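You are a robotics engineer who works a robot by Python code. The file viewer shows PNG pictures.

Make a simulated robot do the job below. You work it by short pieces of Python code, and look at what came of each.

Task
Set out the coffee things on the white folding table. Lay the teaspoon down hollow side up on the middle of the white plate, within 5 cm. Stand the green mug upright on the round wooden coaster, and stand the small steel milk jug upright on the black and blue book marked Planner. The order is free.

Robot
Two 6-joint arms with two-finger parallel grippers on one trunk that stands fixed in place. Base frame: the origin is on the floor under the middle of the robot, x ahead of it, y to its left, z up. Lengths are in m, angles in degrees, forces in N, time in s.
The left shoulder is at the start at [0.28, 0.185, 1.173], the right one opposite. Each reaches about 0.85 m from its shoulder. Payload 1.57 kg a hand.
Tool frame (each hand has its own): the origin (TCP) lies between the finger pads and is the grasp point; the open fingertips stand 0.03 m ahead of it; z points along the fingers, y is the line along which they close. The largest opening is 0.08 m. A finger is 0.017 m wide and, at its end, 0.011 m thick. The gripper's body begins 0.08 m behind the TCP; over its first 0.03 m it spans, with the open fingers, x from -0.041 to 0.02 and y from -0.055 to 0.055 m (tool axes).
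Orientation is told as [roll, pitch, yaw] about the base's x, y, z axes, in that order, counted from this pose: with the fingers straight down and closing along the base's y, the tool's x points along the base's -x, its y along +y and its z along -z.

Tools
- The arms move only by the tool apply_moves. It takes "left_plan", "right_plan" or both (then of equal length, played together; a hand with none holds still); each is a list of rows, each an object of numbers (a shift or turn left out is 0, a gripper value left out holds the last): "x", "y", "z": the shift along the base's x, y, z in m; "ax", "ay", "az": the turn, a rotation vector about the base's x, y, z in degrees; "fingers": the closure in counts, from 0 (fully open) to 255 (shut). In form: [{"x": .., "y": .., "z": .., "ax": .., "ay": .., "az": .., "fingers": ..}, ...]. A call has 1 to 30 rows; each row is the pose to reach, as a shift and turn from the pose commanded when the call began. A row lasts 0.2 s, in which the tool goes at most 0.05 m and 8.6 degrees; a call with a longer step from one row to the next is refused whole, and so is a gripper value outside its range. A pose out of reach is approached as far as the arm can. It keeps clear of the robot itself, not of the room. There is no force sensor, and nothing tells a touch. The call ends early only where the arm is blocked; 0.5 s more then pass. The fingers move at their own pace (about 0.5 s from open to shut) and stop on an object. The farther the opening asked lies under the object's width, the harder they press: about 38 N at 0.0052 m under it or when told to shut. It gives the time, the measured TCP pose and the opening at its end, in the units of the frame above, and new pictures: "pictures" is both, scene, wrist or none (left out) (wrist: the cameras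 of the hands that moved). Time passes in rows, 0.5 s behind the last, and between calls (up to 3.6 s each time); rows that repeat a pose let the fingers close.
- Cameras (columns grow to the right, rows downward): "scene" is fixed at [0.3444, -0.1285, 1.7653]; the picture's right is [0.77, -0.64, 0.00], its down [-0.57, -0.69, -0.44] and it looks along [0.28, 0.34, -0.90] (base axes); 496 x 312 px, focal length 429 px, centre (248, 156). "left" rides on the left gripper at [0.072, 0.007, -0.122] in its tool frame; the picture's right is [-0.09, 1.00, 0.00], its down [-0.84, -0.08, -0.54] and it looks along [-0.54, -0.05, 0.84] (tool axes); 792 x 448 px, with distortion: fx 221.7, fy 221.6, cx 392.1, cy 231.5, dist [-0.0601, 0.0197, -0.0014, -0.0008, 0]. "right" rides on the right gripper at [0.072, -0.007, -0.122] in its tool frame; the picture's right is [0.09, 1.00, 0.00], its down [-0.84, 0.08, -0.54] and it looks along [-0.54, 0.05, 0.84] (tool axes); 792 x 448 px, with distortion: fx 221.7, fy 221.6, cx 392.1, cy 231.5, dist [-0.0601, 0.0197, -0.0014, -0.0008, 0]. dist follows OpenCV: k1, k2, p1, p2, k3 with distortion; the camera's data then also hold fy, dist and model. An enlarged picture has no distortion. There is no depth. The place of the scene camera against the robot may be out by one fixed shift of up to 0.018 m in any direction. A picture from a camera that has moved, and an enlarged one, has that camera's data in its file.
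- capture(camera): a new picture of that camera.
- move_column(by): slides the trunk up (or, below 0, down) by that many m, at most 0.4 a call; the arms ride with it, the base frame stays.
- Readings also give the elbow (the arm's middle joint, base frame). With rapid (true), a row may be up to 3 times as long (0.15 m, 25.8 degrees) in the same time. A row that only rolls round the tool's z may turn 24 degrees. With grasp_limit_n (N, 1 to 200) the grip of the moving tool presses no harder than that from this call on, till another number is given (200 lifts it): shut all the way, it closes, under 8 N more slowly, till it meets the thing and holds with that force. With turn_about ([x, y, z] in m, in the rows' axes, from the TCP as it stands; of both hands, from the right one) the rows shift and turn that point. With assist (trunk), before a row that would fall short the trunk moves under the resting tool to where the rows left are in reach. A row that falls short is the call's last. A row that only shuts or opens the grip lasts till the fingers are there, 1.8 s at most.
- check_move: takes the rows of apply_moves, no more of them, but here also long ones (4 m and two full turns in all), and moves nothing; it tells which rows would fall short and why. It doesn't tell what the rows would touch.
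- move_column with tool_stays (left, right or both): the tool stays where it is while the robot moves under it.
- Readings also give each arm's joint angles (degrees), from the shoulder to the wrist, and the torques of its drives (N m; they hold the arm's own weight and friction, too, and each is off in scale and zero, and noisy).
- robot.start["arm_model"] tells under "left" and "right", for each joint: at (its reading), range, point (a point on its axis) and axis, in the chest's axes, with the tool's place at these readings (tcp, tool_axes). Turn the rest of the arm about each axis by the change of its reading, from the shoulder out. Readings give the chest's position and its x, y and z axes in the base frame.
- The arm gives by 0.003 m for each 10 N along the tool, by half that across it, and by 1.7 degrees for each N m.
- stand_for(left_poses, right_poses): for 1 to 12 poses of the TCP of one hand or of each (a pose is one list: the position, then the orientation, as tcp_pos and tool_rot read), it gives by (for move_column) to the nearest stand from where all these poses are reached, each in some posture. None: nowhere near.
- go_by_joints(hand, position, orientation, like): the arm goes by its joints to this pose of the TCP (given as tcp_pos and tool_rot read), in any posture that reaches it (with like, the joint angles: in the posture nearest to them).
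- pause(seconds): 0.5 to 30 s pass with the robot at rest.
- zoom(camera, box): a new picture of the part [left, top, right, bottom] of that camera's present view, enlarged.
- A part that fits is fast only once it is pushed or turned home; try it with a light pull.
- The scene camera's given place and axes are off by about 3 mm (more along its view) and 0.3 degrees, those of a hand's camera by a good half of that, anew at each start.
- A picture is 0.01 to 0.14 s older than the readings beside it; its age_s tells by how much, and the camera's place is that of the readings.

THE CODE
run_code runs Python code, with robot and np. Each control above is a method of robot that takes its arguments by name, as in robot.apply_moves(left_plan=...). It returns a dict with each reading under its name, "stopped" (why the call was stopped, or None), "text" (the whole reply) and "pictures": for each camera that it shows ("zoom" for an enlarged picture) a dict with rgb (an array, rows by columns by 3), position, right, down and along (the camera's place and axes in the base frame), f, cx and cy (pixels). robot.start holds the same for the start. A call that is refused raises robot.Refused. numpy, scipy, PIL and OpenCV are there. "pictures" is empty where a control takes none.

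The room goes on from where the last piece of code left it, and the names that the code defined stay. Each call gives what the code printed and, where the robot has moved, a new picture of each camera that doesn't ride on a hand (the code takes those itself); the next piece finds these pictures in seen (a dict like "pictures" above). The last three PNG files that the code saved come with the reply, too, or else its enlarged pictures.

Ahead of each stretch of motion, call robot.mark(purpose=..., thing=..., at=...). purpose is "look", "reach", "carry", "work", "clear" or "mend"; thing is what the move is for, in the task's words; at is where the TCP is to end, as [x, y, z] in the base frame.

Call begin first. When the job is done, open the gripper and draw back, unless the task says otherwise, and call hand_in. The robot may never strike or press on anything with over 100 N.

Request:
begin()

```text
The code runs in /workdir/runs/start0.
time: 0.0
left_tcp_pos: [0.5168, 0.3237, 1.1991]
left_tool_rot: [0.0, 0.1, 0.0]
left_grip_width: 0.0799
left_joint angles: [30.6, -7.7, 0.0, 120.4, 0.0, 67.4, -30.6]
left_joint torques: [-1.05, -4.1, -0.29, -4.99, 0.01, 0.01, -0.06]
left_elbow: [0.2731, 0.1827, 1.5032]
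right_tcp_pos: [0.6002, -0.1042, 1.1192]
right_tool_rot: [0.0, 0.1, 0.0]
right_grip_width: 0.08
right_joint angles: [-14.2, 7.4, 0.0, 120.3, 0.0, 52.3, 14.2]
right_joint torques: [-0.38, -11.4, -0.32, -3.59, 0.01, 0.03, -0.02]
right_elbow: [0.3557, -0.164, 1.4958]
trunk travel left (down, up): [-0.768, 0.222]
chest position: [0.2797, 0.0003, 1.1734]
chest axes: [[1.0, 0.0, -0.0001], [0.0, 1.0, 0.0], [0.0001, 0.0, 1.0]]
at 0 s; pictures: scene
```

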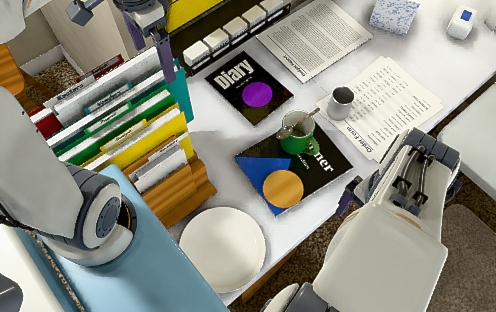

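```python
print(robot.start.keys())
print({k:v for k,v in robot.start.items() if k not in('pictures','text')})
from PIL import Image
def save(p,name,s=1):
    im=Image.fromarray(p['rgb'])
    if s!=1: im=im.resize((int(im.width*s),int(im.height*s)),Image.LANCZOS)
    im.save(name)
z=robot.zoom(camera='scene',box=[220,70,380,220])
print(z['text'])
print({k:v for k,v in z['pictures']['zoom'].items() if k!='rgb'},z['pictures']['zoom']['rgb'].shape)
save(z['pictures']['zoom'],'z1.png')
l=robot.capture(camera='left');r=robot.capture(camera='right')
save(l['pictures']['left'],'l.png');save(r['pictures']['right'],'r.png')
print({k:v for k,v in r['pictures']['right'].items() if k!='rgb'})
```

```text
dict_keys(['stopped', 'text', 'time', 'left_tcp_pos', 'left_tool_rot', 'left_grip_width', 'left_joint angles', 'left_joint torques', 'left_elbow', 'right_tcp_pos', 'right_tool_rot', 'right_grip_width', 'right_joint angles', 'right_joint torques', 'right_elbow', 'trunk travel left (down, up)', 'chest position', 'chest axes', 'pictures', 'arm_model'])
{'stopped': None, 'time': 0.0, 'left_tcp_pos': [0.5168, 0.3237, 1.1991], 'left_tool_rot': [0.0, 0.1, 0.0], 'left_grip_width': 0.0799, 'left_joint angles': [30.6, -7.7, 0.0, 120.4, 0.0, 67.4, -30.6], 'left_joint torques': [-1.05, -4.1, -0.29, -4.99, 0.01, 0.01, -0.06], 'left_elbow': [0.2731, 0.1827, 1.5032], 'right_tcp_pos': [0.6002, -0.1042, 1.1192], 'right_tool_rot': [0.0, 0.1, 0.0], 'right_grip_width': 0.08, 'right_joint angles': [-14.2, 7.4, 0.0, 120.3, 0.0, 52.3, 14.2], 'right_joint torques': [-0.38, -11.4, -0.32, -3.59, 0.01, 0.03, -0.02], 'right_elbow': [0.3557, -0.164, 1.4958], 'trunk travel left (down, up)': [-0.768, 0.222], 'chest position': [0.2797, 0.0003, 1.1734], 'chest axes': [[1.0, 0.0, -0.0001], [0.0, 1.0, 0.0], [0.0001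, 0.0, 1.0]], 'arm_model': {'left': {'at': [30.6, -7.71, 0.0, 120.36, -0.01, 67.36, -30.6], 'range': [[-112.0, 112.0], [-18.0, 155.0], [0.0, 0.0], [2.0, 147.0], [-164.0, 164.0], [-115.0, 115.0], [-172.0, 172.0]], 'point': [[-0.0001, 0.185, -0.0999], [-0.0001, 0.185, 0.0001], [-0.0115, 0.1782, 0.0978], [-0.0078, 0.1804, 0.3305], [0.0781, 0.2312, 0.3274], [0.2355, 0.3243, 0.2511], [0.2355, 0.3243, 0.1811]], 'axis': [[-0.0001, 0.0, 1.0], [-0.5091, 0.8607, 0.0], [0.0, 0.0, 0.0], [-0.5091, 0.8607, 0.0], [-0.7944, -0.4699, 0.385], [-0.5091, 0.8607, 0.0001], [0.0, -0.0001, 1.0]], 'slides': [False, False, False, False, False, False, False], 'tcp': [0.2354, 0.3243, 0.0261], 'tool_axes': [[-1.0, 0.0, 0.0], [0.0, 1.0, 0.0001], [0.0, 0.0001, -1.0]]}, 'right': {'at': [-14.18, 7.45, 0.0, 120.28, -0.01, 52.27, 14.18], 'range': [[-112.0, 112.0], [-18.0, 155.0], [0.0, 0.0], [2.0, 147.0], [-164.0, 164.0], [-115.0, 115.0], [-172.0, 172.0]], 'point': [[-0.0001, -0.185, -0.0999], [-0.0001, -0.185, 0.0001], [0.0123, -0.1819, 0.0979], [0.0753, -0.166, 0.3213], [0.1679, -0.1426, 0.2924], [0.3198, -0.1042, 0.1711], [0.3198, -0.1042, 0.1011]], 'axis': [[0.0001, 0.0, -1.0], [-0.2449, 0.9695, 0.0], [0.0, 0.0, 0.0], [-0.2449, 0.9695, 0.0], [0.7668, 0.1937, -0.6119], [-0.245, 0.9695, -0.0001], [0.0, -0.0001, -1.0]], 'slides': [False, False, False, False, False, False, False], 'tcp': [0.3198, -0.1042, -0.0539], 'tool_axes': [[-1.0, 0.0, 0.0], [0.0, 1.0, -0.0001], [0.0, -0.0001, -1.0]]}}}
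2.08 times; it has an f, cx and cy of its own
{'position': array([ 0.3444, -0.1285,  1.7653]), 'right': array([ 0.7697, -0.6384,  0.    ]), 'down': array([-0.5736, -0.6915, -0.4392]), 'along': array([ 0.2804,  0.338 , -0.8984]), 'f': 891.5, 'cx': 139.8, 'cy': 178.9, 'age_s': 0.052} (312, 496, 3)
{'position': array([ 0.5268, -0.1112,  1.2411]), 'right': array([-0.0922,  0.9957, -0.0022]), 'down': array([0.838 , 0.0788, 0.54  ]), 'along': array([ 0.5378,  0.048 , -0.8417]), 'f': 221.7, 'cx': 392.1, 'cy': 231.5, 'fy': 221.6, 'dist': array([-0.0601,  0.0197, -0.0014, -0.0008,  0.    ]), 'model': 'radial', 'age_s': 0.031}
at 0 s; pictures: z1.png, l.png, r.png
```

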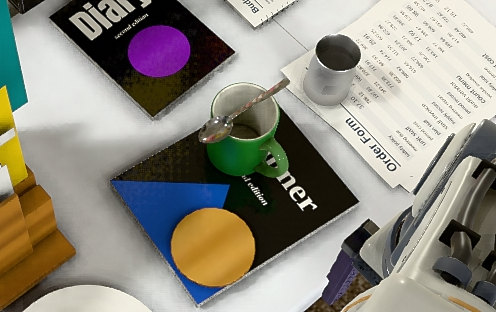

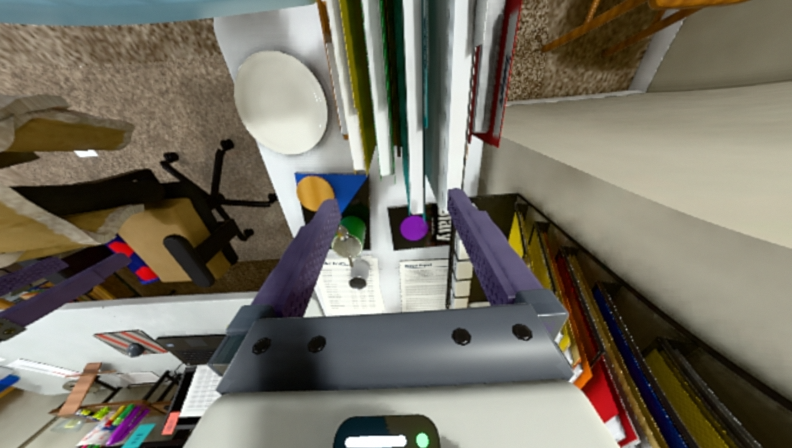

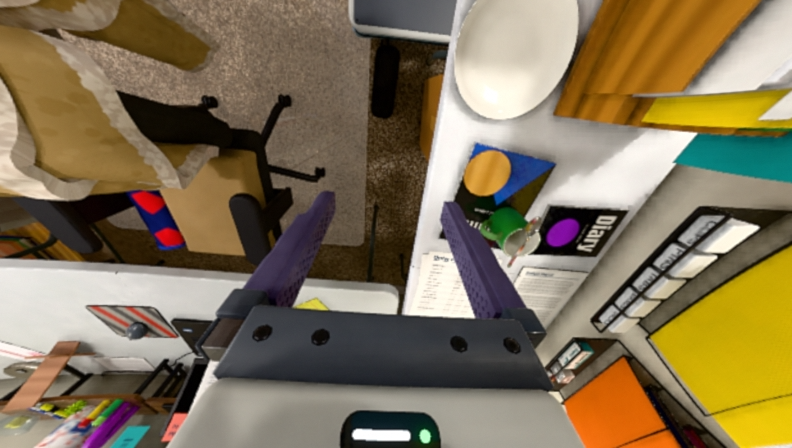

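```python
z=robot.zoom(camera='scene',box=[255,165,315,215]);save(z['pictures']['zoom'],'z1.png',2);Z1=z['pictures']['zoom']
z=robot.zoom(camera='scene',box=[265,95,335,160]);save(z['pictures']['zoom'],'z2.png',2);Z2=z['pictures']['zoom']
z=robot.zoom(camera='scene',box=[315,78,370,128]);save(z['pictures']['zoom'],'z3.png',2);Z3=z['pictures']['zoom']
for Z in (Z1,Z2,Z3): print({k:v for k,v in Z.items() if k!='rgb'})
```

```text
{'position': array([ 0.3444, -0.1285,  1.7653]), 'right': array([ 0.7697, -0.6384,  0.    ]), 'down': array([-0.5736, -0.6915, -0.4392]), 'along': array([ 0.2804,  0.338 , -0.8984]), 'f': 2674.5, 'cx': 17.1, 'cy': -56.2, 'age_s': 0.052}
{'position': array([ 0.3444, -0.1285,  1.7653]), 'right': array([ 0.7697, -0.6384,  0.    ]), 'down': array([-0.5736, -0.6915, -0.4392]), 'along': array([ 0.2804,  0.338 , -0.8984]), 'f': 2057.3, 'cx': -1.6, 'cy': 292.8, 'age_s': 0.052}
{'position': array([ 0.3444, -0.1285,  1.7653]), 'right': array([ 0.7697, -0.6384,  0.    ]), 'down': array([-0.5736, -0.6915, -0.4392]), 'along': array([ 0.2804,  0.338 , -0.8984]), 'f': 2674.5, 'cx': -341.7, 'cy': 486.7, 'age_s': 0.052}
at 0 s; pictures: z1.png, z2.png, z3.png
```

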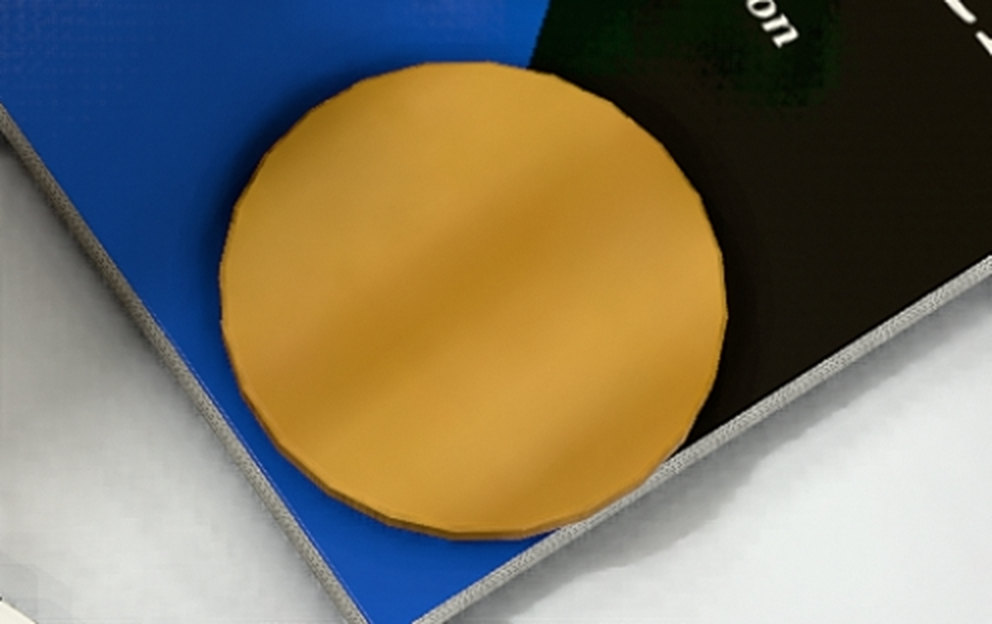

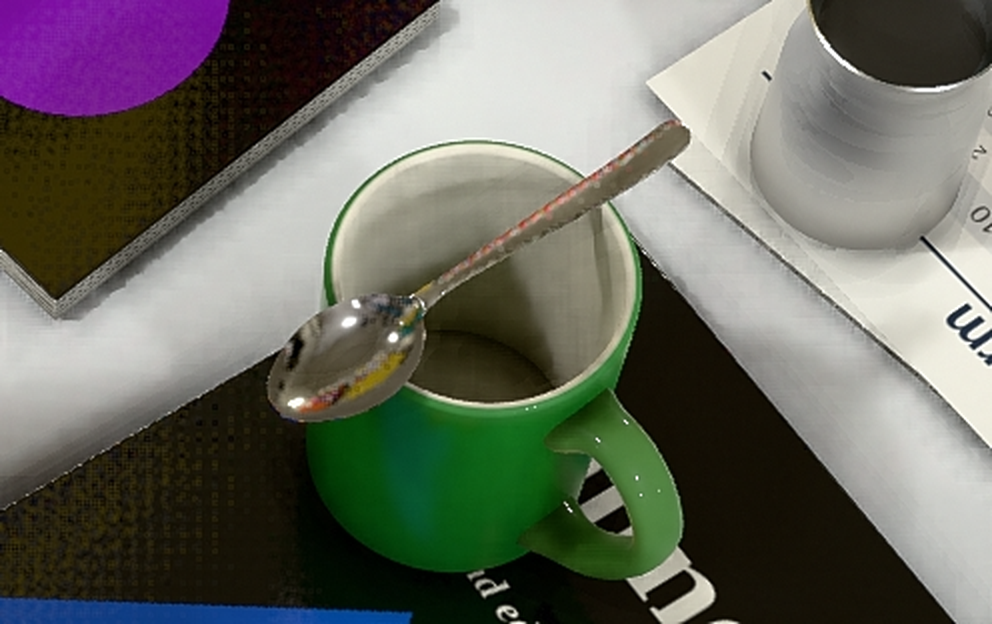

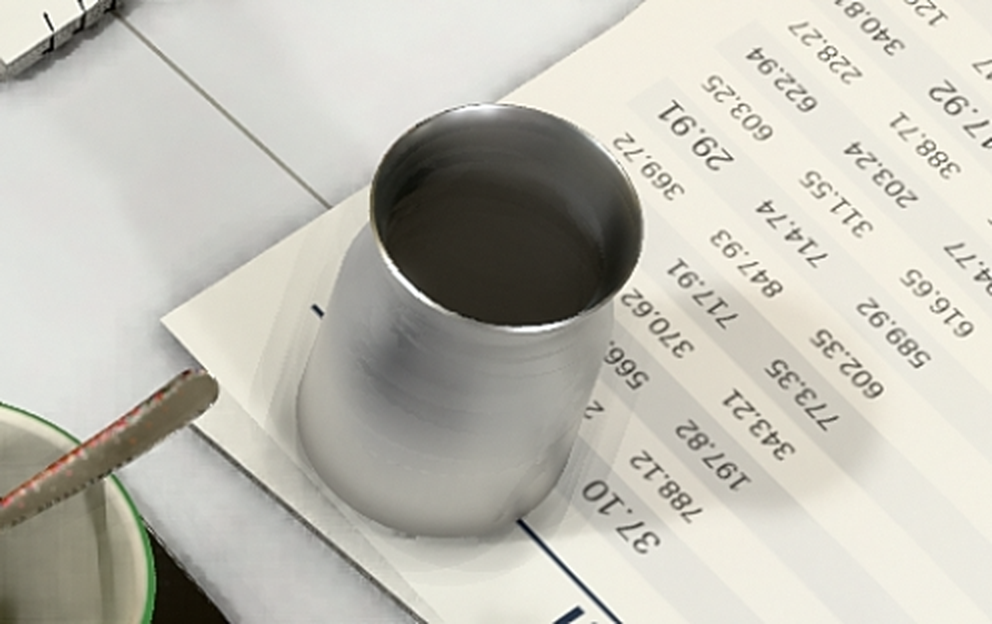

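```python
z=robot.zoom(camera='right',box=[470,190,570,280]);save(z['pictures']['zoom'],'z1.png',1.3);R1=z['pictures']['zoom']
z=robot.zoom(camera='left',box=[310,205,400,295]);save(z['pictures']['zoom'],'z2.png',1.3);L1=z['pictures']['zoom']
z=robot.zoom(camera='scene',box=[160,190,290,312]);save(z['pictures']['zoom'],'z3.png',2);Z4=z['pictures']['zoom']
for Z in (R1,L1,Z4): print({k:v for k,v in Z.items() if k!='rgb'},Z['rgb'].shape)
```

```text
{'position': array([ 0.5268, -0.1112,  1.2411]), 'right': array([-0.0922,  0.9957, -0.0022]), 'down': array([0.838 , 0.0788, 0.54  ]), 'along': array([ 0.5378,  0.048 , -0.8417]), 'f': 1062.3, 'cx': -234.6, 'cy': 204.9, 'age_s': 0.031} (447, 792, 3)
{'position': array([0.4446, 0.3315, 1.3207]), 'right': array([0.0917, 0.9957, 0.0014]), 'down': array([ 0.8374, -0.0779,  0.5409]), 'along': array([ 0.5387, -0.0485, -0.8411]), 'f': 1087.8, 'cx': 580.2, 'cy': 130.8, 'age_s': 0.054} (447, 792, 3)
{'position': array([ 0.3444, -0.1285,  1.7653]), 'right': array([ 0.7697, -0.6384,  0.    ]), 'down': array([-0.5736, -0.6915, -0.4392]), 'along': array([ 0.2804,  0.338 , -0.8984]), 'f': 1096.1, 'cx': 306.8, 'cy': -87.0, 'age_s': 0.052} (312, 496, 3)
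at 0 s; pictures: z1.png, z2.png, z3.png
```

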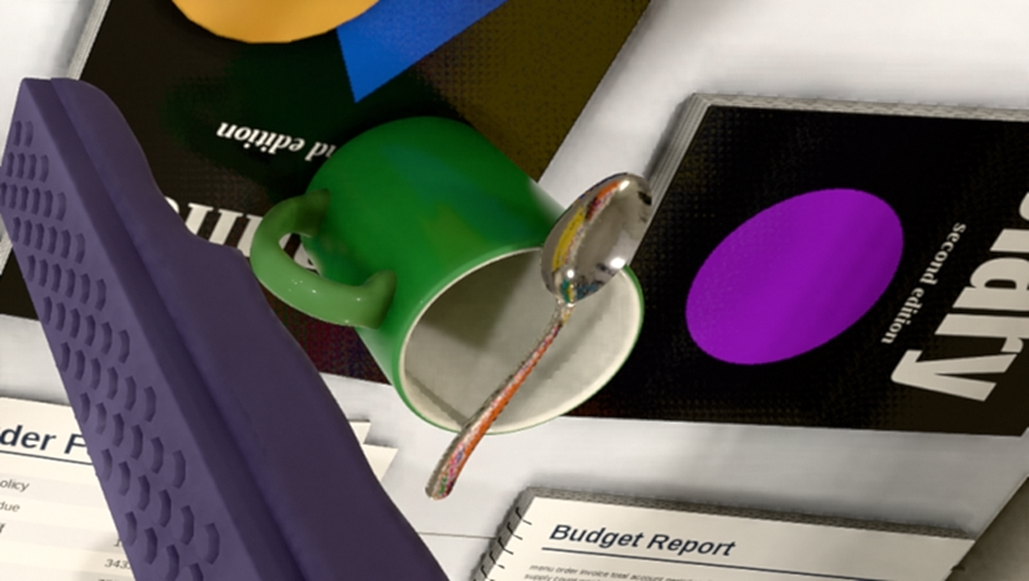

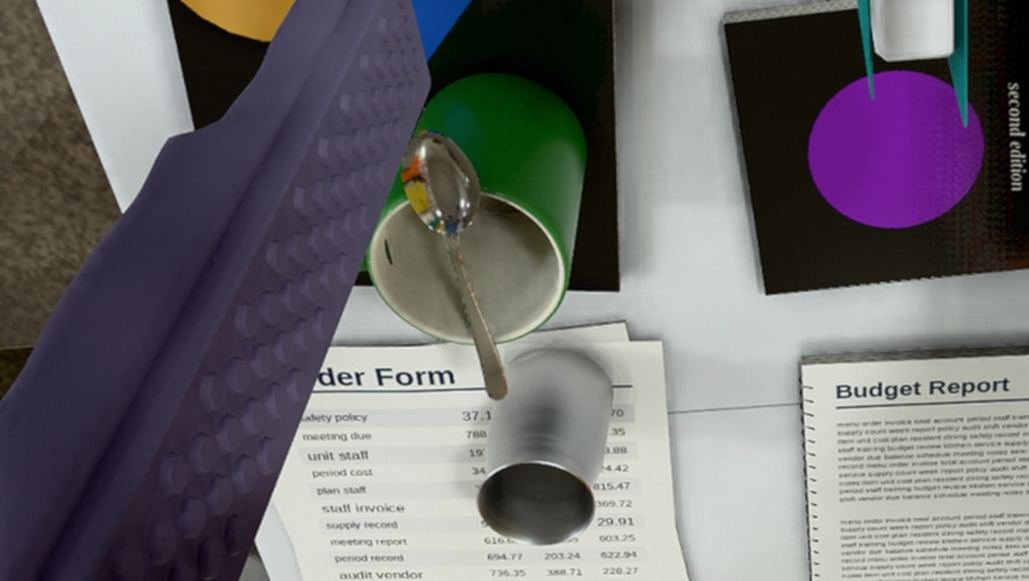

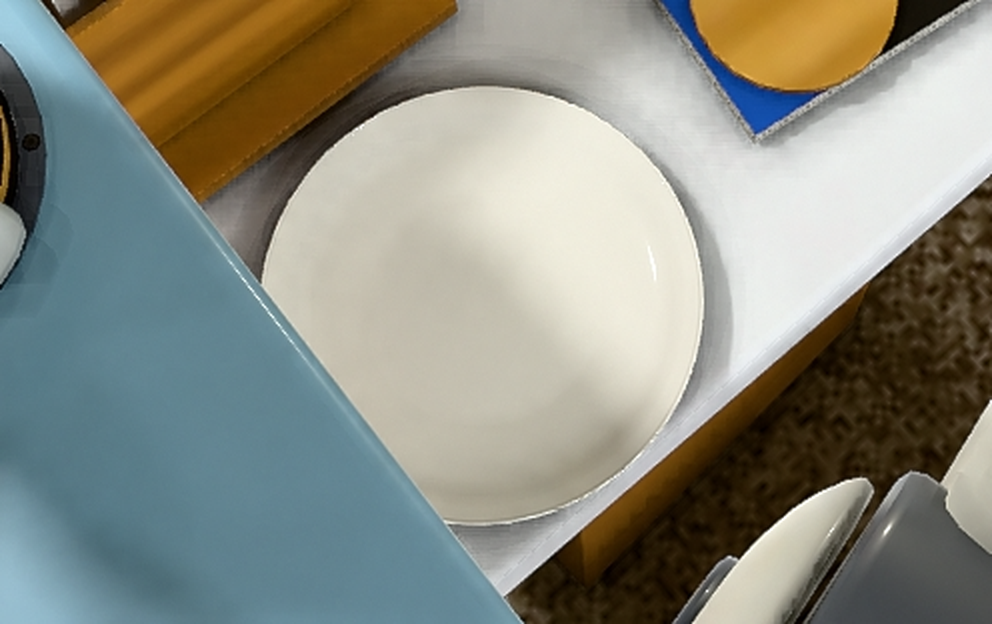

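```python
import cv2
def ray(p,u,v,s=1):
    u=(u+.5)/s-.5; v=(v+.5)/s-.5
    if 'dist' in p and p.get('dist') is not None:
        K=np.array([[p['f'],0,p['cx']],[0,p['fy'],p['cy']],[0,0,1]])
        x,y=cv2.undistortPoints(np.array([[[u,v]]],float),K,np.array(p['dist']))[0,0]
    else:
        x=(u-p['cx'])/p['f'];y=(v-p['cy'])/p['f']
    d=x*np.array(p['right'])+y*np.array(p['down'])+np.array(p['along'])
    return np.array(p['position'],float),d/np.linalg.norm(d)
def tri(*rs):
    A=np.zeros((3,3));b=np.zeros(3)
    for o,d in rs:
        M=np.eye(3)-np.outer(d,d);A+=M;b+=M@o
    X=np.linalg.solve(A,b)
    return X.round(4),[round(float(np.linalg.norm((np.eye(3)-np.outer(d,d))@(X-o))),4) for o,d in rs]
def onz(r,z):
    o,d=r;return (o+d*(z-o[2])/d[2]).round(4)
def proj(p,X,s=1):
    X=np.atleast_2d(X)-np.array(p['position'])
    c=np.stack([X@p['right'],X@p['down'],X@p['along']],1)
    x=c[:,0]/c[:,2];y=c[:,1]/c[:,2]
    if 'dist' in p and p.get('dist') is not None:
        k1,k2,p1,p2,k3=p['dist'];r2=x*x+y*y;k=1+k1*r2+k2*r2*r2+k3*r2**3
        x,y=x*k+2*p1*x*y+p2*(r2+2*x*x),y*k+p1*(r2+2*y*y)+2*p2*x*y
        u=p['f']*x+p['cx'];v=p['fy']*y+p['cy']
    else:
        u=p['f']*x+p['cx'];v=p['f']*y+p['cy']
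    return (np.stack([u,v],1)+.5)*s-.5
for n,a,b,c in [('htip',(437,497),(498,399),(686,129)),('btip',(637,175),(424,131),(279,410)),('neck',(565,310),(452,238),(422,300)),('diary corner',(697,95),(724,20),(57,300))]:
    print(n,tri(ray(R1,*a,1.3),ray(L1,*b,1.3)),tri(ray(R1,*a,1.3),ray(L1,*b,1.3),ray(Z2,*c,2)))
print('paper corner',tri(ray(R1,397,449,1.3),ray(L1,663,341,1.3)),tri(ray(R1,397,449,1.3),ray(L1,663,341,1.3),ray(Z2,648,82,2)))
print('budget corner',tri(ray(R1,535,496,1.3),ray(L1,803,363,1.3)))
print('tri tip',tri(ray(R1,356,102,1.3),ray(Z2,411,613,2)))
```

```text
htip (array([0.8403, 0.1859, 0.8662]), [0.0005, 0.0005]) (array([0.8403, 0.1893, 0.8686]), [0.0044, 0.003, 0.007])
btip (array([0.7002, 0.1872, 0.8777]), [0.0, 0.0]) (array([0.7007, 0.1905, 0.8803]), [0.0042, 0.0032, 0.0069])
neck (array([0.7493, 0.1872, 0.8771]), [0.0004, 0.0004]) (array([0.7493, 0.1908, 0.8798]), [0.0044, 0.0035, 0.0072])
diary corner (array([0.723 , 0.2928, 0.7584]), [0.0016, 0.0016]) (array([0.7234, 0.2969, 0.7623]), [0.0065, 0.0038, 0.0096])
paper corner (array([0.9044, 0.2428, 0.7575]), [0.0003, 0.0003]) (array([0.9036, 0.2462, 0.7607]), [0.0047, 0.0032, 0.0076])
budget corner (array([0.9224, 0.3133, 0.7615]), [0.0002, 0.0002])
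tri tip (array([0.7527, 0.1829, 0.7232]), [0.001, 0.001])
at 0 s; pictures: none, as the robot has not moved
```

```python
z=robot.zoom(camera='right',box=[430,130,570,240]);save(z['pictures']['zoom'],'z1.png',1.3);R2=z['pictures']['zoom']
z=robot.zoom(camera='left',box=[280,160,390,260]);save(z['pictures']['zoom'],'z2.png',1.3);L2=z['pictures']['zoom']
z=robot.zoom(camera='scene',box=[225,115,365,225]);save(z['pictures']['zoom'],'z3.png',2);Z5=z['pictures']['zoom']
```

```text
at 0 s; pictures: z1.png, z2.png, z3.png
```

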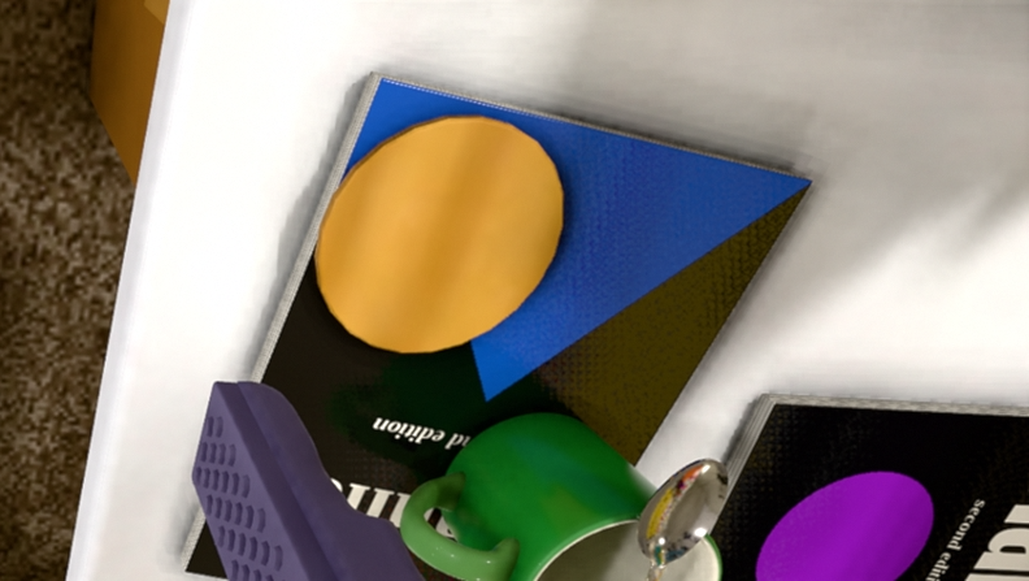

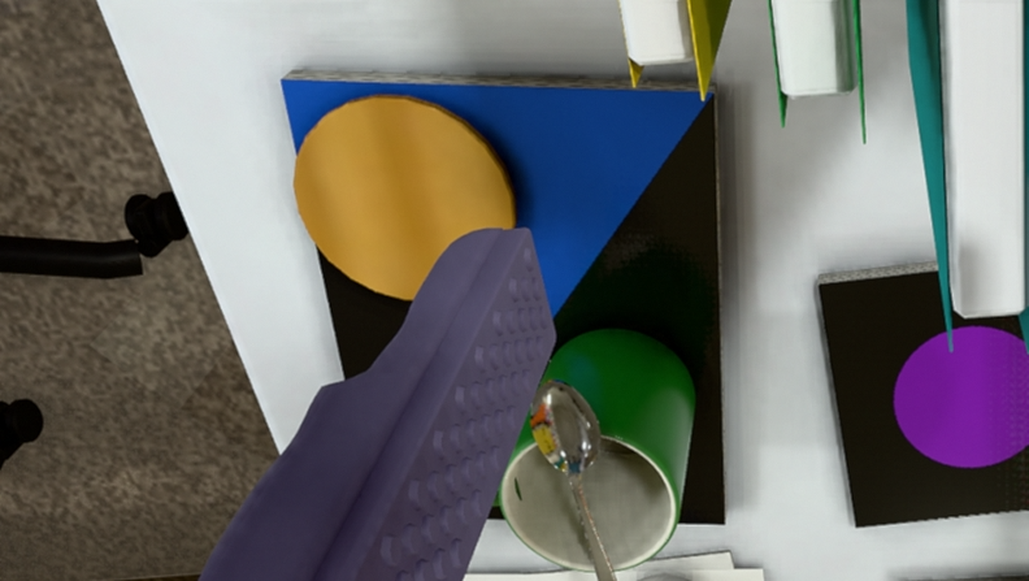

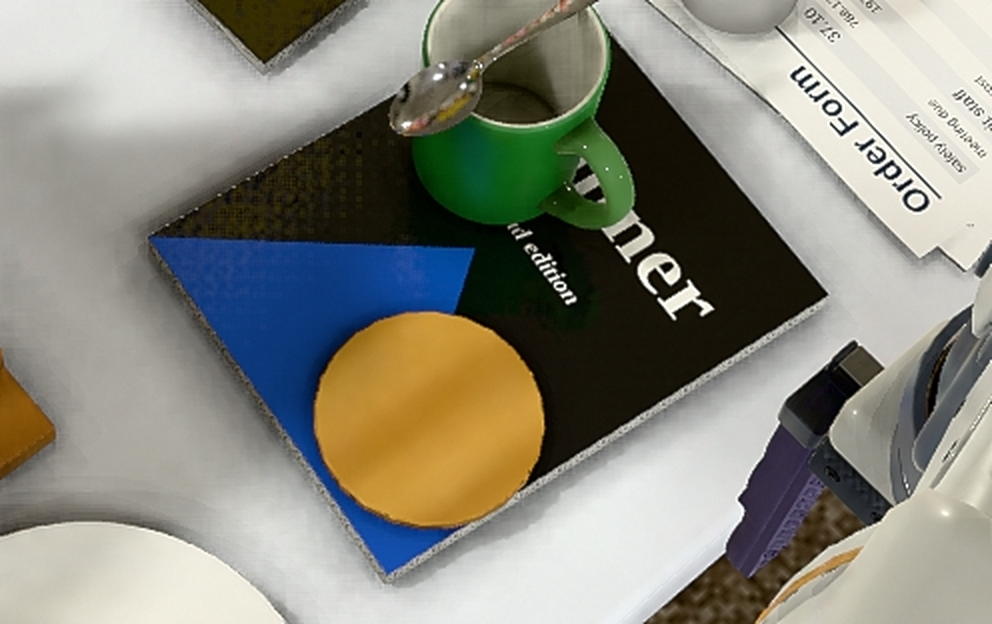

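```python
from scipy.optimize import least_squares
pts=[]
def add(n,a,b,c):
    X,e=tri(a,b);print(n,X,e);pts.append((X,c))
add('htip',ray(R1,437,497,1.3),ray(L1,498,399,1.3),ray(Z2,686,129,2))
add('btip',ray(R1,637,175,1.3),ray(L1,424,131,1.3),ray(Z2,279,410,2))
add('neck',ray(R1,565,310,1.3),ray(L1,452,238,1.3),ray(Z2,422,300,2))
add('paper',ray(R1,397,449,1.3),ray(L1,663,341,1.3),ray(Z2,648,82,2))
add('book c1',ray(R2,381,79,1.3),ray(L2,282,80,1.3),ray(Z5,387,573,2))
add('book c2',ray(R2,812,181,1.3),ray(L2,714,93,1.3),ray(Z5,149,238,2))
add('diary',ray(R2,776,405,1.3),ray(L2,819,284,1.3),ray(Z5,264,62,2))
def res(s):
    return np.concatenate([(np.eye(3)-np.outer(d,d))@(X-o-s) for X,(o,d) in pts]+[0.05*s])
f=least_squares(res,np.zeros(3));SH=f.x;print(SH,np.round(f.fun,4))
z=robot.zoom(camera='right',box=[440,0,600,130]);save(z['pictures']['zoom'],'z1.png',1.3);R3=z['pictures']['zoom']
z=robot.zoom(camera='left',box=[210,30,360,170]);save(z['pictures']['zoom'],'z2.png',1.3);L3=z['pictures']['zoom']
z=robot.zoom(camera='left',box=[335,250,385,300]);save(z['pictures']['zoom'],'z3.png',1.3);L4=z['pictures']['zoom']
```

```text
htip [0.8403 0.1859 0.8662] [0.0005, 0.0005]
btip [0.7002 0.1872 0.8777] [0.0, 0.0]
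neck [0.7493 0.1872 0.8771] [0.0004, 0.0004]
paper [0.9044 0.2428 0.7575] [0.0003, 0.0003]
book c1 [0.5996 0.0668 0.7678] [0.0001, 0.0001]
book c2 [0.6224 0.2565 0.7681] [0.0006, 0.0006]
diary [0.7225 0.2931 0.7661] [0.0001, 0.0001]
[-0.00381544 -0.01185595 -0.00086336] [-0.0003  0.0006  0.     -0.0009  0.001   0.     -0.      0.0002  0.0001
  0.0005 -0.0005  0.0001 -0.0005 -0.0006 -0.0002  0.0007  0.0003  0.0003
  0.0005 -0.0011 -0.0003 -0.0002 -0.0006 -0.    ]
at 0 s; pictures: z1.png, z2.png, z3.png
```

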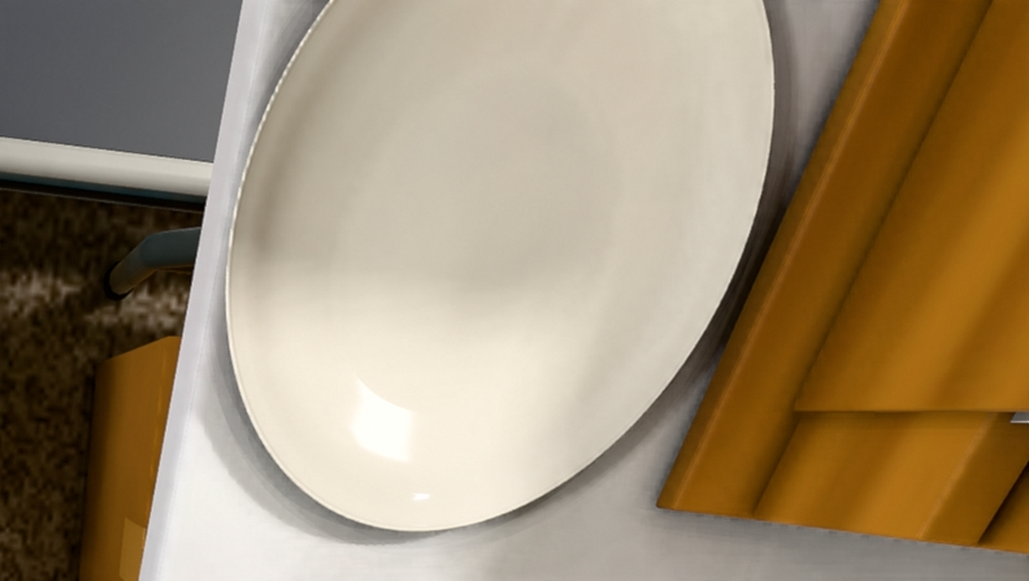

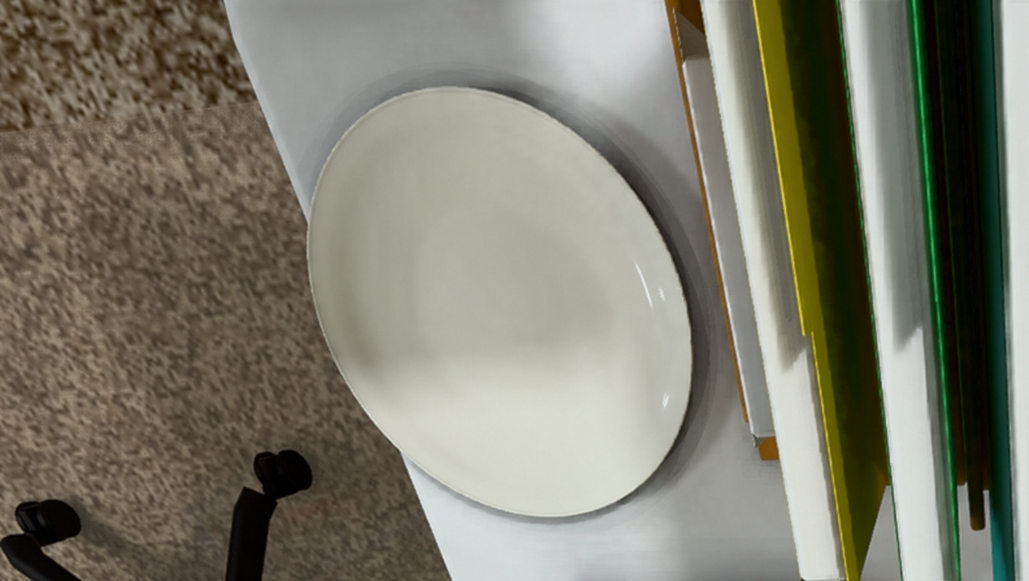

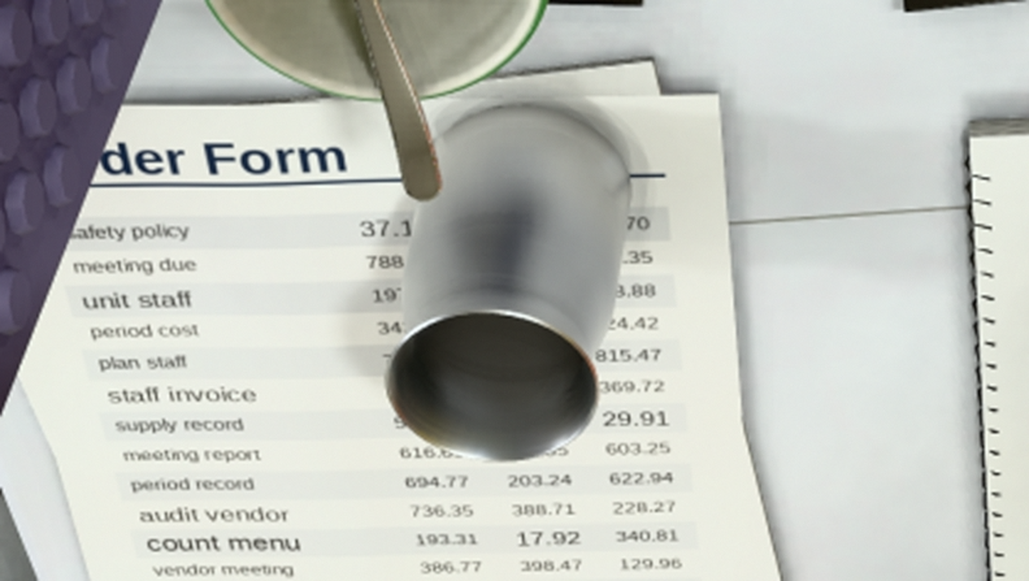

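```python
def fix(p):
    if not p.get('fixed'):
        p['position']=np.array(p['position'])+SH;p['fixed']=True
    return p
for Z in (Z1,Z2,Z3,Z4,Z5): fix(Z)
def circ(obs,x0,name=''):
    rs=[ray(p,u,v,s) for p,s,L in obs for u,v in L]
    def res(q):
        return [np.linalg.norm(( o+d*(q[2]-o[2])/d[2])[:2]-q[:2])-q[3] for o,d in rs]
    f=least_squares(res,x0);print(name,f.x.round(4),'max res',np.abs(f.fun).max().round(4));return f.x
mug=circ([(Z2,2,[(325,270),(350,195),(410,150),(480,140),(560,160),(620,210),(641,280)]),
 (R1,1.3,[(399,380),(430,420),(490,434),(560,415),(620,365),(644,310)]),
 (L1,1.3,[(369,255),(400,310),(470,342),(530,335),(570,280)])],[.78,.18,.87,.04],'mug rim outer')
mug2=circ([(Z2,2,[(331,270),(355,198),(480,146),(615,213),(635,280),(580,378),(490,408),(420,392)]),
 (R1,1.3,[(403,380),(425,305),(480,262),(490,430),(560,410),(640,310)]),
 (L1,1.3,[(373,255),(395,208),(500,195),(545,228),(567,280),(470,338)])],[.78,.18,.87,.04],'mug rim white')
jug=circ([(Z3,2,[(370,200),(400,135),(480,103),(570,122),(630,180),(643,240),(600,308),(525,330),(440,310)]),
 (L4,1.3,[(386,375),(420,323),(485,310),(560,330),(598,390),(570,442),(420,430)])],[.94,.18,.84,.025],'jug rim')
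coast=circ([(Z1,2,[(220,280),(260,160),(400,68),(480,62),(620,110),(720,250),(727,320),(680,450),(560,522),(440,530),(300,470)]),
 (R2,1.3,[(316,260),(340,185),(410,128),(470,117),(540,145),(563,210),(540,280),(470,340),(400,352),(345,325)]),
 (L2,1.3,[(294,180),(320,120),(385,97),(460,120),(510,185),(330,260),(400,298)])],[.66,.1,.775,.05],'coaster')
plate=circ([(Z4,2,[(262,280),(320,160),(400,102),(490,86),(600,118),(680,205),(704,300),(670,420),(580,500),(480,524)]),
 (R3,1.3,[(226,290),(265,115),(330,0),(250,420),(320,500),(420,531),(550,492),(690,355),(755,205),(775,90)]),
 (L3,1.3,[(307,260),(340,140),(450,87),(560,122),(660,240),(692,360),(655,470),(550,517),(400,452),(335,360)])],[.45,.13,.78,.1],'plate')
print('book',[onz(ray(Z5,*q,2),.768) for q in [(387,573),(149,238),(828,293)]],onz(ray(L2,724,523,1.3),.768))
print('mug base',[onz(ray(Z2,*q,2),.770) for q in [(308,450),(350,535),(440,572),(520,555)]])
print('jug base',[onz(ray(Z3,*q,2),.760) for q in [(297,420),(330,490),(440,538),(520,520),(570,460)]])
print('handle',tri(ray(Z2,660,500,2),ray(R1,270,262,1.3)),tri(ray(Z2,590,420,2),ray(R1,370,302,1.3)))
print('org corner',onz(ray(R3,657,506,1.3),.77))
```

```text
mug rim outer [0.7723 0.1881 0.8638 0.0397] max res 0.0012
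mug rim white [0.7716 0.1873 0.8647 0.0381] max res 0.0013
jug rim [0.928  0.1839 0.8425 0.0279] max res 0.0012
coaster [0.6593 0.1076 0.7741 0.0505] max res 0.0013
plate [0.4512 0.0878 0.775  0.1004] max res 0.0014
book [array([0.6001, 0.0674, 0.768 ]), array([0.6216, 0.2562, 0.768 ]), array([0.8399, 0.0393, 0.768 ])] [0.8622 0.2263 0.768 ]
mug base [array([0.7428, 0.2114, 0.77  ]), array([0.7343, 0.1847, 0.77  ]), array([0.7455, 0.1609, 0.77  ]), array([0.7656, 0.1509, 0.77  ])]
jug base [array([0.9068, 0.2043, 0.76  ]), array([0.8998, 0.1868, 0.76  ]), array([0.9097, 0.1628, 0.76  ]), array([0.9263, 0.1549, 0.76  ]), array([0.9457, 0.1587, 0.76  ])]
handle (array([0.7923, 0.1328, 0.7943]), [0.0025, 0.0025]) (array([0.7738, 0.1462, 0.8433]), [0.0002, 0.0002])
org corner [0.5316 0.2019 0.77  ]
at 0 s; pictures: none, as the robot has not moved
```

```python
def ony(r,y):
    o,d=r;return (o+d*(y-o[1])/d[1]).round(4)
for q in [(565,310),(552,335),(535,358),(510,387),(485,418),(462,447),(447,472),(437,495)]:
    print(q,ony(ray(R1,*q,1.3),.1868))
print([onz(ray(L1,*q,1.3),.872) for q in [(452,238),(458,265),(468,295),(480,330),(490,360),(497,390)]])
z=robot.zoom(camera='scene',box=[20,0,240,230]);Z6=fix(z['pictures']['zoom']);save(Z6,'z1.png',2)
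z=robot.zoom(camera='left',box=[300,100,520,250]);L5=z['pictures']['zoom'];save(L5,'z2.png',1.3)
z=robot.zoom(camera='right',box=[495,210,555,270]);R4=z['pictures']['zoom'];save(R4,'z3.png',1.3)
from scipy.spatial.transform import Rotation as Rot
def chk(hand,rows):
    r=robot.check_move(**{hand+'_plan':rows});print(r['text'])
L0=np.array(robot.start['left_tcp_pos']);R0=np.array(robot.start['right_tcp_pos'])
def row(p,p0,rv=(0,0,0)):
    d=np.array(p)-p0;return dict(x=d[0],y=d[1],z=d[2],ax=rv[0],ay=rv[1],az=rv[2])
chk('left',[row((.775,.187,1.0),L0),row((.775,.187,.895),L0),row((.775,.187,.95),L0),row((.6,.1,.93),L0),row((.456,.088,.85),L0),row((.456,.088,.795),L0)])
chk('left',[row((.775,.187,1.0),L0),row((.92,.184,.9),L0,(0,-20,0)),row((.928,.184,.82),L0,(0,-20,0))])
```

```text
(565, 310) [0.7494 0.1868 0.8778]
(552, 335) [0.7591 0.1868 0.8779]
(535, 358) [0.7698 0.1868 0.8759]
(510, 387) [0.785  0.1868 0.8719]
(485, 418) [0.8014 0.1868 0.8681]
(462, 447) [0.8175 0.1868 0.8645]
(447, 472) [0.83   0.1868 0.8635]
(437, 495) [0.8403 0.1868 0.8643]
[array([0.7523, 0.1856, 0.872 ]), array([0.7654, 0.1852, 0.872 ]), array([0.7804, 0.1862, 0.872 ]), array([0.7986, 0.1874, 0.872 ]), array([0.8146, 0.1884, 0.872 ]), array([0.831 , 0.1882, 0.872 ])]
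left hand would fall short: row 5, 6 (row 5: joint 3 at its end (1 is at the shoulder); short by 0.048 m and 0.0 degrees; another posture of the arm reaches the last pose; with assist the robot looks for a place from which the rows are in reach)
every row is in reach
at 0 s; pictures: scene, z1.png, z2.png, z3.png
```

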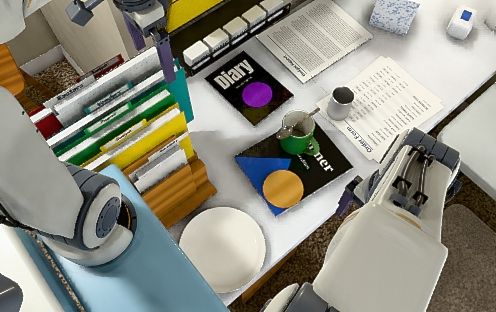

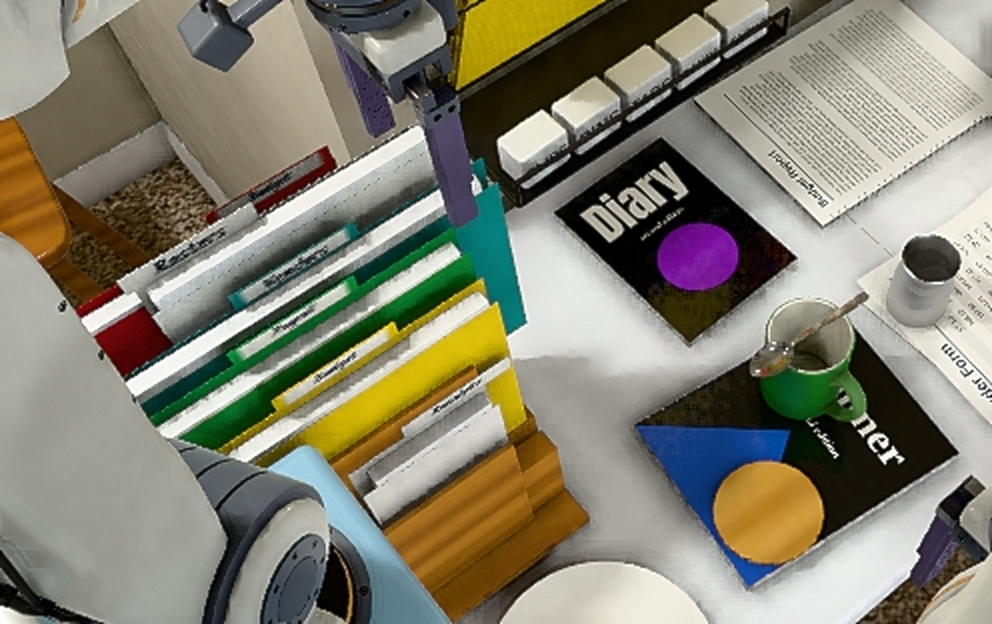

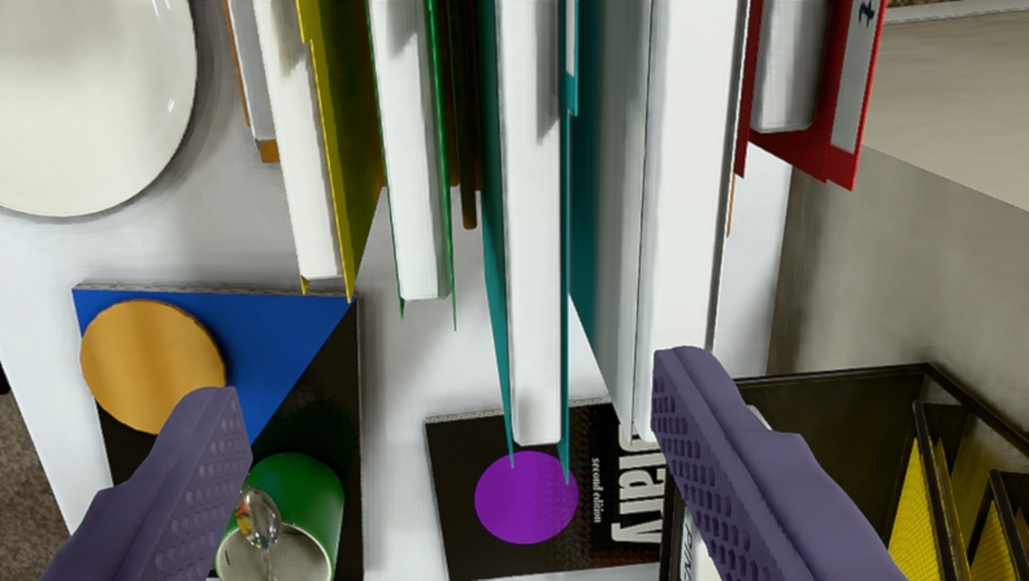

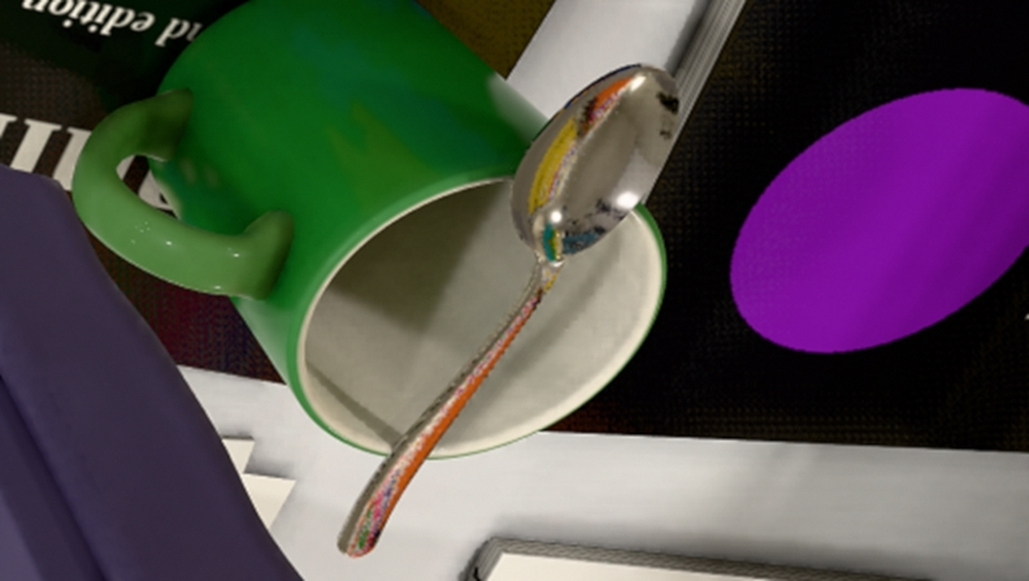

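```python
print('files',tri(ray(Z6,497,303,2),ray(L5,305,293,1.3)),tri(ray(Z6,483,279,2),ray(L5,349,301,1.3)),tri(ray(Z6,498,184,2),ray(L5,513,468,1.3)),tri(ray(Z6,420,127,2),ray(L5,700,440,1.3)))
S0=fix(dict(robot.start['pictures']['scene']))
print('chest edge',[onz(ray(S0,*q),1.07) for q in [(115,168),(228,312)]])
RB=Rot.from_matrix(np.diag([-1.,1,-1]))
def ori(r,p,y): return Rot.from_euler('xyz',[r,p,y],degrees=True)
def axes(R): return (R*RB).as_matrix()
cmd={'left':[L0.copy(),ori(0,0,0),0],'right':[R0.copy(),ori(0,0,0),0]}
def cnt(w): return float(np.clip(255*(1-w/.08),0,255))
from scipy.interpolate import PchipInterpolator, CubicSpline
def path(hand,wps,step=.04,astep=7,n=None,ease=True):
    """wps: (pos, rot, fingers); smooth path through them, as absolute poses"""
    p0,Ra,f0=cmd[hand]
    P=[p0]+[np.array(w[0],float) for w in wps]
    V=[np.zeros(3)]+[(w[1]*Ra.inv()).as_rotvec(degrees=True) for w in wps]
    F=[f0]+[w[2] for w in wps]
    d=[max(np.linalg.norm(P[i+1]-P[i])/step,np.linalg.norm(V[i+1]-V[i])/astep,1e-3) for i in range(len(wps))]
    s=np.r_[0,np.cumsum(d)]
    I=PchipInterpolator(s,np.c_[np.array(P),np.array(V),F])
    m=n or max(2,int(np.ceil(s[-1]))+2)
    while True:
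        k=np.arange(m)+.5
        w=np.minimum(1,np.minimum(k/1.5,(m-k)/2.5)) if ease else np.ones(m)
        q=I(np.cumsum(w)/w.sum()*s[-1])
        qq=np.vstack([np.r_[p0,0,0,0,f0],q]);dq=np.diff(qq,axis=0)
        if n or (np.linalg.norm(dq[:,:3],axis=1).max()<.049 and np.linalg.norm(dq[:,3:6],axis=1).max()<8.4): break
        m+=1
    return [(a[:3],Rot.from_rotvec(a[3:6],degrees=True)*Ra,float(np.clip(a[6],0,255))) for a in q]
def rows(hand,poses):
    p0,Ra,_=cmd[hand];out=[]
    for p,R,f in poses:
        d=np.array(p)-p0;v=(R*Ra.inv()).as_rotvec(degrees=True)
        out.append(dict(x=float(d[0]),y=float(d[1]),z=float(d[2]),ax=float(v[0]),ay=float(v[1]),az=float(v[2]),fingers=int(round(f))))
    return out
def go(left=None,right=None,**kw):
    a={}
    if left: a['left_plan']=rows('left',left)
    if right: a['right_plan']=rows('right',right)
    r=robot.apply_moves(**a,**kw)
    for h,ps in(('left',left),('right',right)):
        if ps:
            cmd[h]=[np.array(ps[-1][0],float),ps[-1][1],ps[-1][2]]
            print(h,'cmd',cmd[h][0].round(4),cmd[h][1].as_euler('xyz',degrees=True).round(1),'is',r[h+'_tcp_pos'],r[h+'_tool_rot'],'w',r[h+'_grip_width'],'tq',r[h+'_joint torques'],'q',r[h+'_joint angles'])
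    print('t',r['time'],'stopped',r['stopped'],'chest',r['chest position'])
    if r['stopped']: print(r['text'])
    return r
for t in (10,14):
  for yw in (0,35,60):
    A=ori(0,-t,0);B=ori(0,-t,yw)
    print(t,yw,end=' ');chk('right',rows('right',[((.755,.187,.97),A,0),((.765,.187,.898),A,0),((.76,.18,.95),A,0),((.6,.11,.92),B,0),((.452,.088,.84),B,0),((.452,.088,.795),B,0),((.452,.08,.88),B,0)]))
```

```text
files (array([0.526 , 0.2796, 1.0576]), [0.0004, 0.0004]) (array([0.5265, 0.295 , 1.0694]), [0.0001, 0.0001]) (array([0.5773, 0.3414, 1.0904]), [0.0009, 0.0009]) (array([0.5507, 0.3881, 1.1294]), [0.001, 0.001])
chest edge [array([0.36  , 0.2537, 1.07  ]), array([ 0.364 , -0.0642,  1.07  ])]
10 0 right hand would fall short: row 5, 6, 7 (row 5: joint 6 at its end (1 is at the shoulder); short by 0.012 m and 1.0 degrees; another posture of the arm reaches the last pose; with assist the robot looks for a place from which the rows are in reach)
10 35 right hand would fall short: row 5, 6, 7 (row 5: the arm can't take that pose from this posture; short by 0.081 m and 0.0 degrees; another posture of the arm reaches the last pose; with assist the robot looks for a place from which the rows are in reach)
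10 60 right hand would fall short: row 5, 6, 7 (row 5: the arm can't take that pose from this posture; short by 0.092 m and 0.0 degrees; another posture of the arm reaches the last pose; with assist the robot looks for a place from which the rows are in reach)
14 0 right hand would fall short: row 5, 6, 7 (row 5: joint 6 at its end (1 is at the shoulder); short by 0.023 m and 1.0 degrees; the last pose is in reach with the trunk moved by -0.15 m; with assist the robot looks for a place from which the rows are in reach)
14 35 right hand would fall short: row 5, 6, 7 (row 5: joint 6 at its end (1 is at the shoulder); short by 0.055 m and 1.0 degrees; another posture of the arm reaches the last pose; with assist the robot looks for a place from which the rows are in reach)
14 60 right hand would fall short: row 5, 6, 7 (row 5: joint 6 at its end (1 is at the shoulder); short by 0.074 m and 0.0 degrees; another posture of the arm reaches the last pose; with assist the robot looks for a place from which the rows are in reach)
at 0 s; pictures: scene
```

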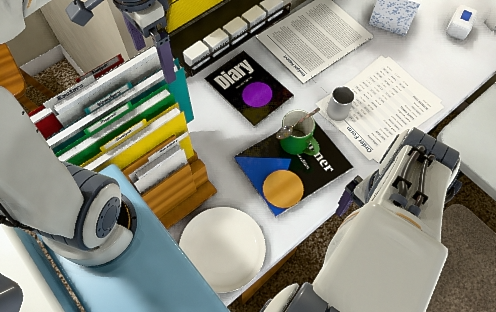

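```python
AM=robot.start['arm_model'];CH=np.array(robot.start['chest position'])
def fk(h,q,ch=None):
    m=AM[h];R=np.eye(3);t=np.zeros(3);js=[]
    for i in range(7):
        a=np.array(m['axis'][i]);p=np.array(m['point'][i]);js.append(R@p+t+CH)
        if np.linalg.norm(a)<.5: continue
        Ri=Rot.from_rotvec(a/np.linalg.norm(a)*np.radians(q[i]-m['at'][i])).as_matrix()
        t=R@(p-Ri@p)+t;R=R@Ri
    return R@np.array(m['tcp'])+t+CH,R@np.array(m['tool_axes']).T,js
def ik(h,p,R,q0):
    T=axes(R);idx=[0,1,3,4,5,6]
    def res(x):
        q=np.zeros(7);q[idx]=x;a,B,_=fk(h,q)
        return np.r_[(a-p)*10,Rot.from_matrix(B@T.T).as_rotvec(),1e-5*(x-np.array(q0)[idx])]
    f=least_squares(res,np.array(q0)[idx]);q=np.zeros(7);q[idx]=f.x
    return q,np.linalg.norm(f.fun[:3])/10
def trace(h,poses,q=None,every=1):
    q=np.array(AM[h]['at'] if q is None else q)
    for i,(p,R,_) in enumerate(poses):
        q,e=ik(h,np.array(p),R,q)
        if i%every==0 or i==len(poses)-1: print('  ',np.round(p,3),q.round(0),round(e,4))
    return q
def radial(t,az,yaw=0):
    return Rot.from_rotvec(t*np.array([np.sin(np.radians(az)),-np.cos(np.radians(az)),0]),degrees=True)*ori(0,0,yaw)
V=ori(0,0,0)
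for h,A,B in(('right',V,V),('left',V,V),('right',radial(5,37),radial(5,57,20))):
    ps=[((.68,.1,1.02),A,0),((.76,.187,.94),A,0),((.768,.187,.898),A,0),((.755,.18,.93),A,0),((.6,.11,.9),B,0),((.47,.088,.83),B,0),((.452,.088,.795),B,0),((.47,.08,.85),B,0)]
    print(h);trace(h,ps);chk(h,rows(h,ps))
```

```text
right
   [0.68 0.1  1.02] [-35.  41.   0.  88.  -0.  51.  35.] 0.0
   [0.76  0.187 0.94 ] [-38.  72.   0.  40.  -0.  68.  38.] 0.0
   [0.768 0.187 0.898] [-37.  80.   0.  32.  -0.  68.  37.] 0.0
   [0.755 0.18  0.93 ] [-37.  70.   0.  45.  -0.  64.  37.] 0.0
   [0.6  0.11 0.9 ] [-43.  48.   0. 104.   0.  28.  43.] 0.0
   [0.47  0.088 0.83 ] [-55.  53.   0. 124.   0.   3.  55.] 0.0
   [0.452 0.088 0.795] [-58.  59.   0. 124.  -0.  -2.  58.] 0.0
   [0.47 0.08 0.85] [-54.  49.   0. 127.   0.   4.  54.] 0.0
every row is in reach
left
   [0.68 0.1  1.02] [-12.  29.   0. 110.   0.  41.  12.] 0.0
   [0.76  0.187 0.94 ] [ 0. 48.  0. 93.  0. 39. -0.] 0.0
   [0.768 0.187 0.898] [ 0. 54.  0. 89.  0. 36. -0.] 0.0
   [0.755 0.18  0.93 ] [-1. 49.  0. 94.  0. 38.  1.] 0.0
   [0.6  0.11 0.9 ] [-13.  40.   0. 129.   0.  11.  13.] 0.0
   [0.47  0.088 0.83 ] [-27.  54.   0. 147.  -0. -21.  27.] 0.0
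   [0.452 0.088 0.795] [-29.  63.   0. 146.  -0. -29.  29.] 0.0
   [0.47 0.08 0.85] [-29.  49.   0. 149.  -0. -17.  29.] 0.0
left hand would fall short: row 6, 8 (row 6: joint 3 at its end (1 is at the shoulder); short by 0.014 m and 0.0 degrees; the last pose is in reach with the trunk moved by 0.05 m; with assist the robot looks for a place from which the rows are in reach)
right
   [0.68 0.1  1.02] [-35.  38.   0.  94.   0.  43.  35.] 0.0
   [0.76  0.187 0.94 ] [-38.  66.   0.  52.  -0.  56.  38.] 0.0
   [0.768 0.187 0.898] [-37.  73.   0.  47.  -0.  55.  37.] 0.0
   [0.755 0.18  0.93 ] [-38.  65.   0.  57.  -0.  53.  38.] 0.0
   [0.6  0.11 0.9 ] [-42.  46.   0. 109.   4.  20.  18.] 0.0
   [0.47  0.088 0.83 ] [-55.  52.   0. 128.  -2.  -6.  37.] 0.0
   [0.452 0.088 0.795] [-58.  59.   0. 127.   0. -11.  37.] 0.0
   [0.47 0.08 0.85] [-54.  48.   0. 131.  -3.  -5.  37.] 0.0
right hand would fall short: row 6, 7 (row 6: the arm can't take that pose from this posture; short by 0.029 m and 0.0 degrees; another posture of the arm reaches the last pose; with assist the robot looks for a place from which the rows are in reach)
at 0 s; pictures: scene
```

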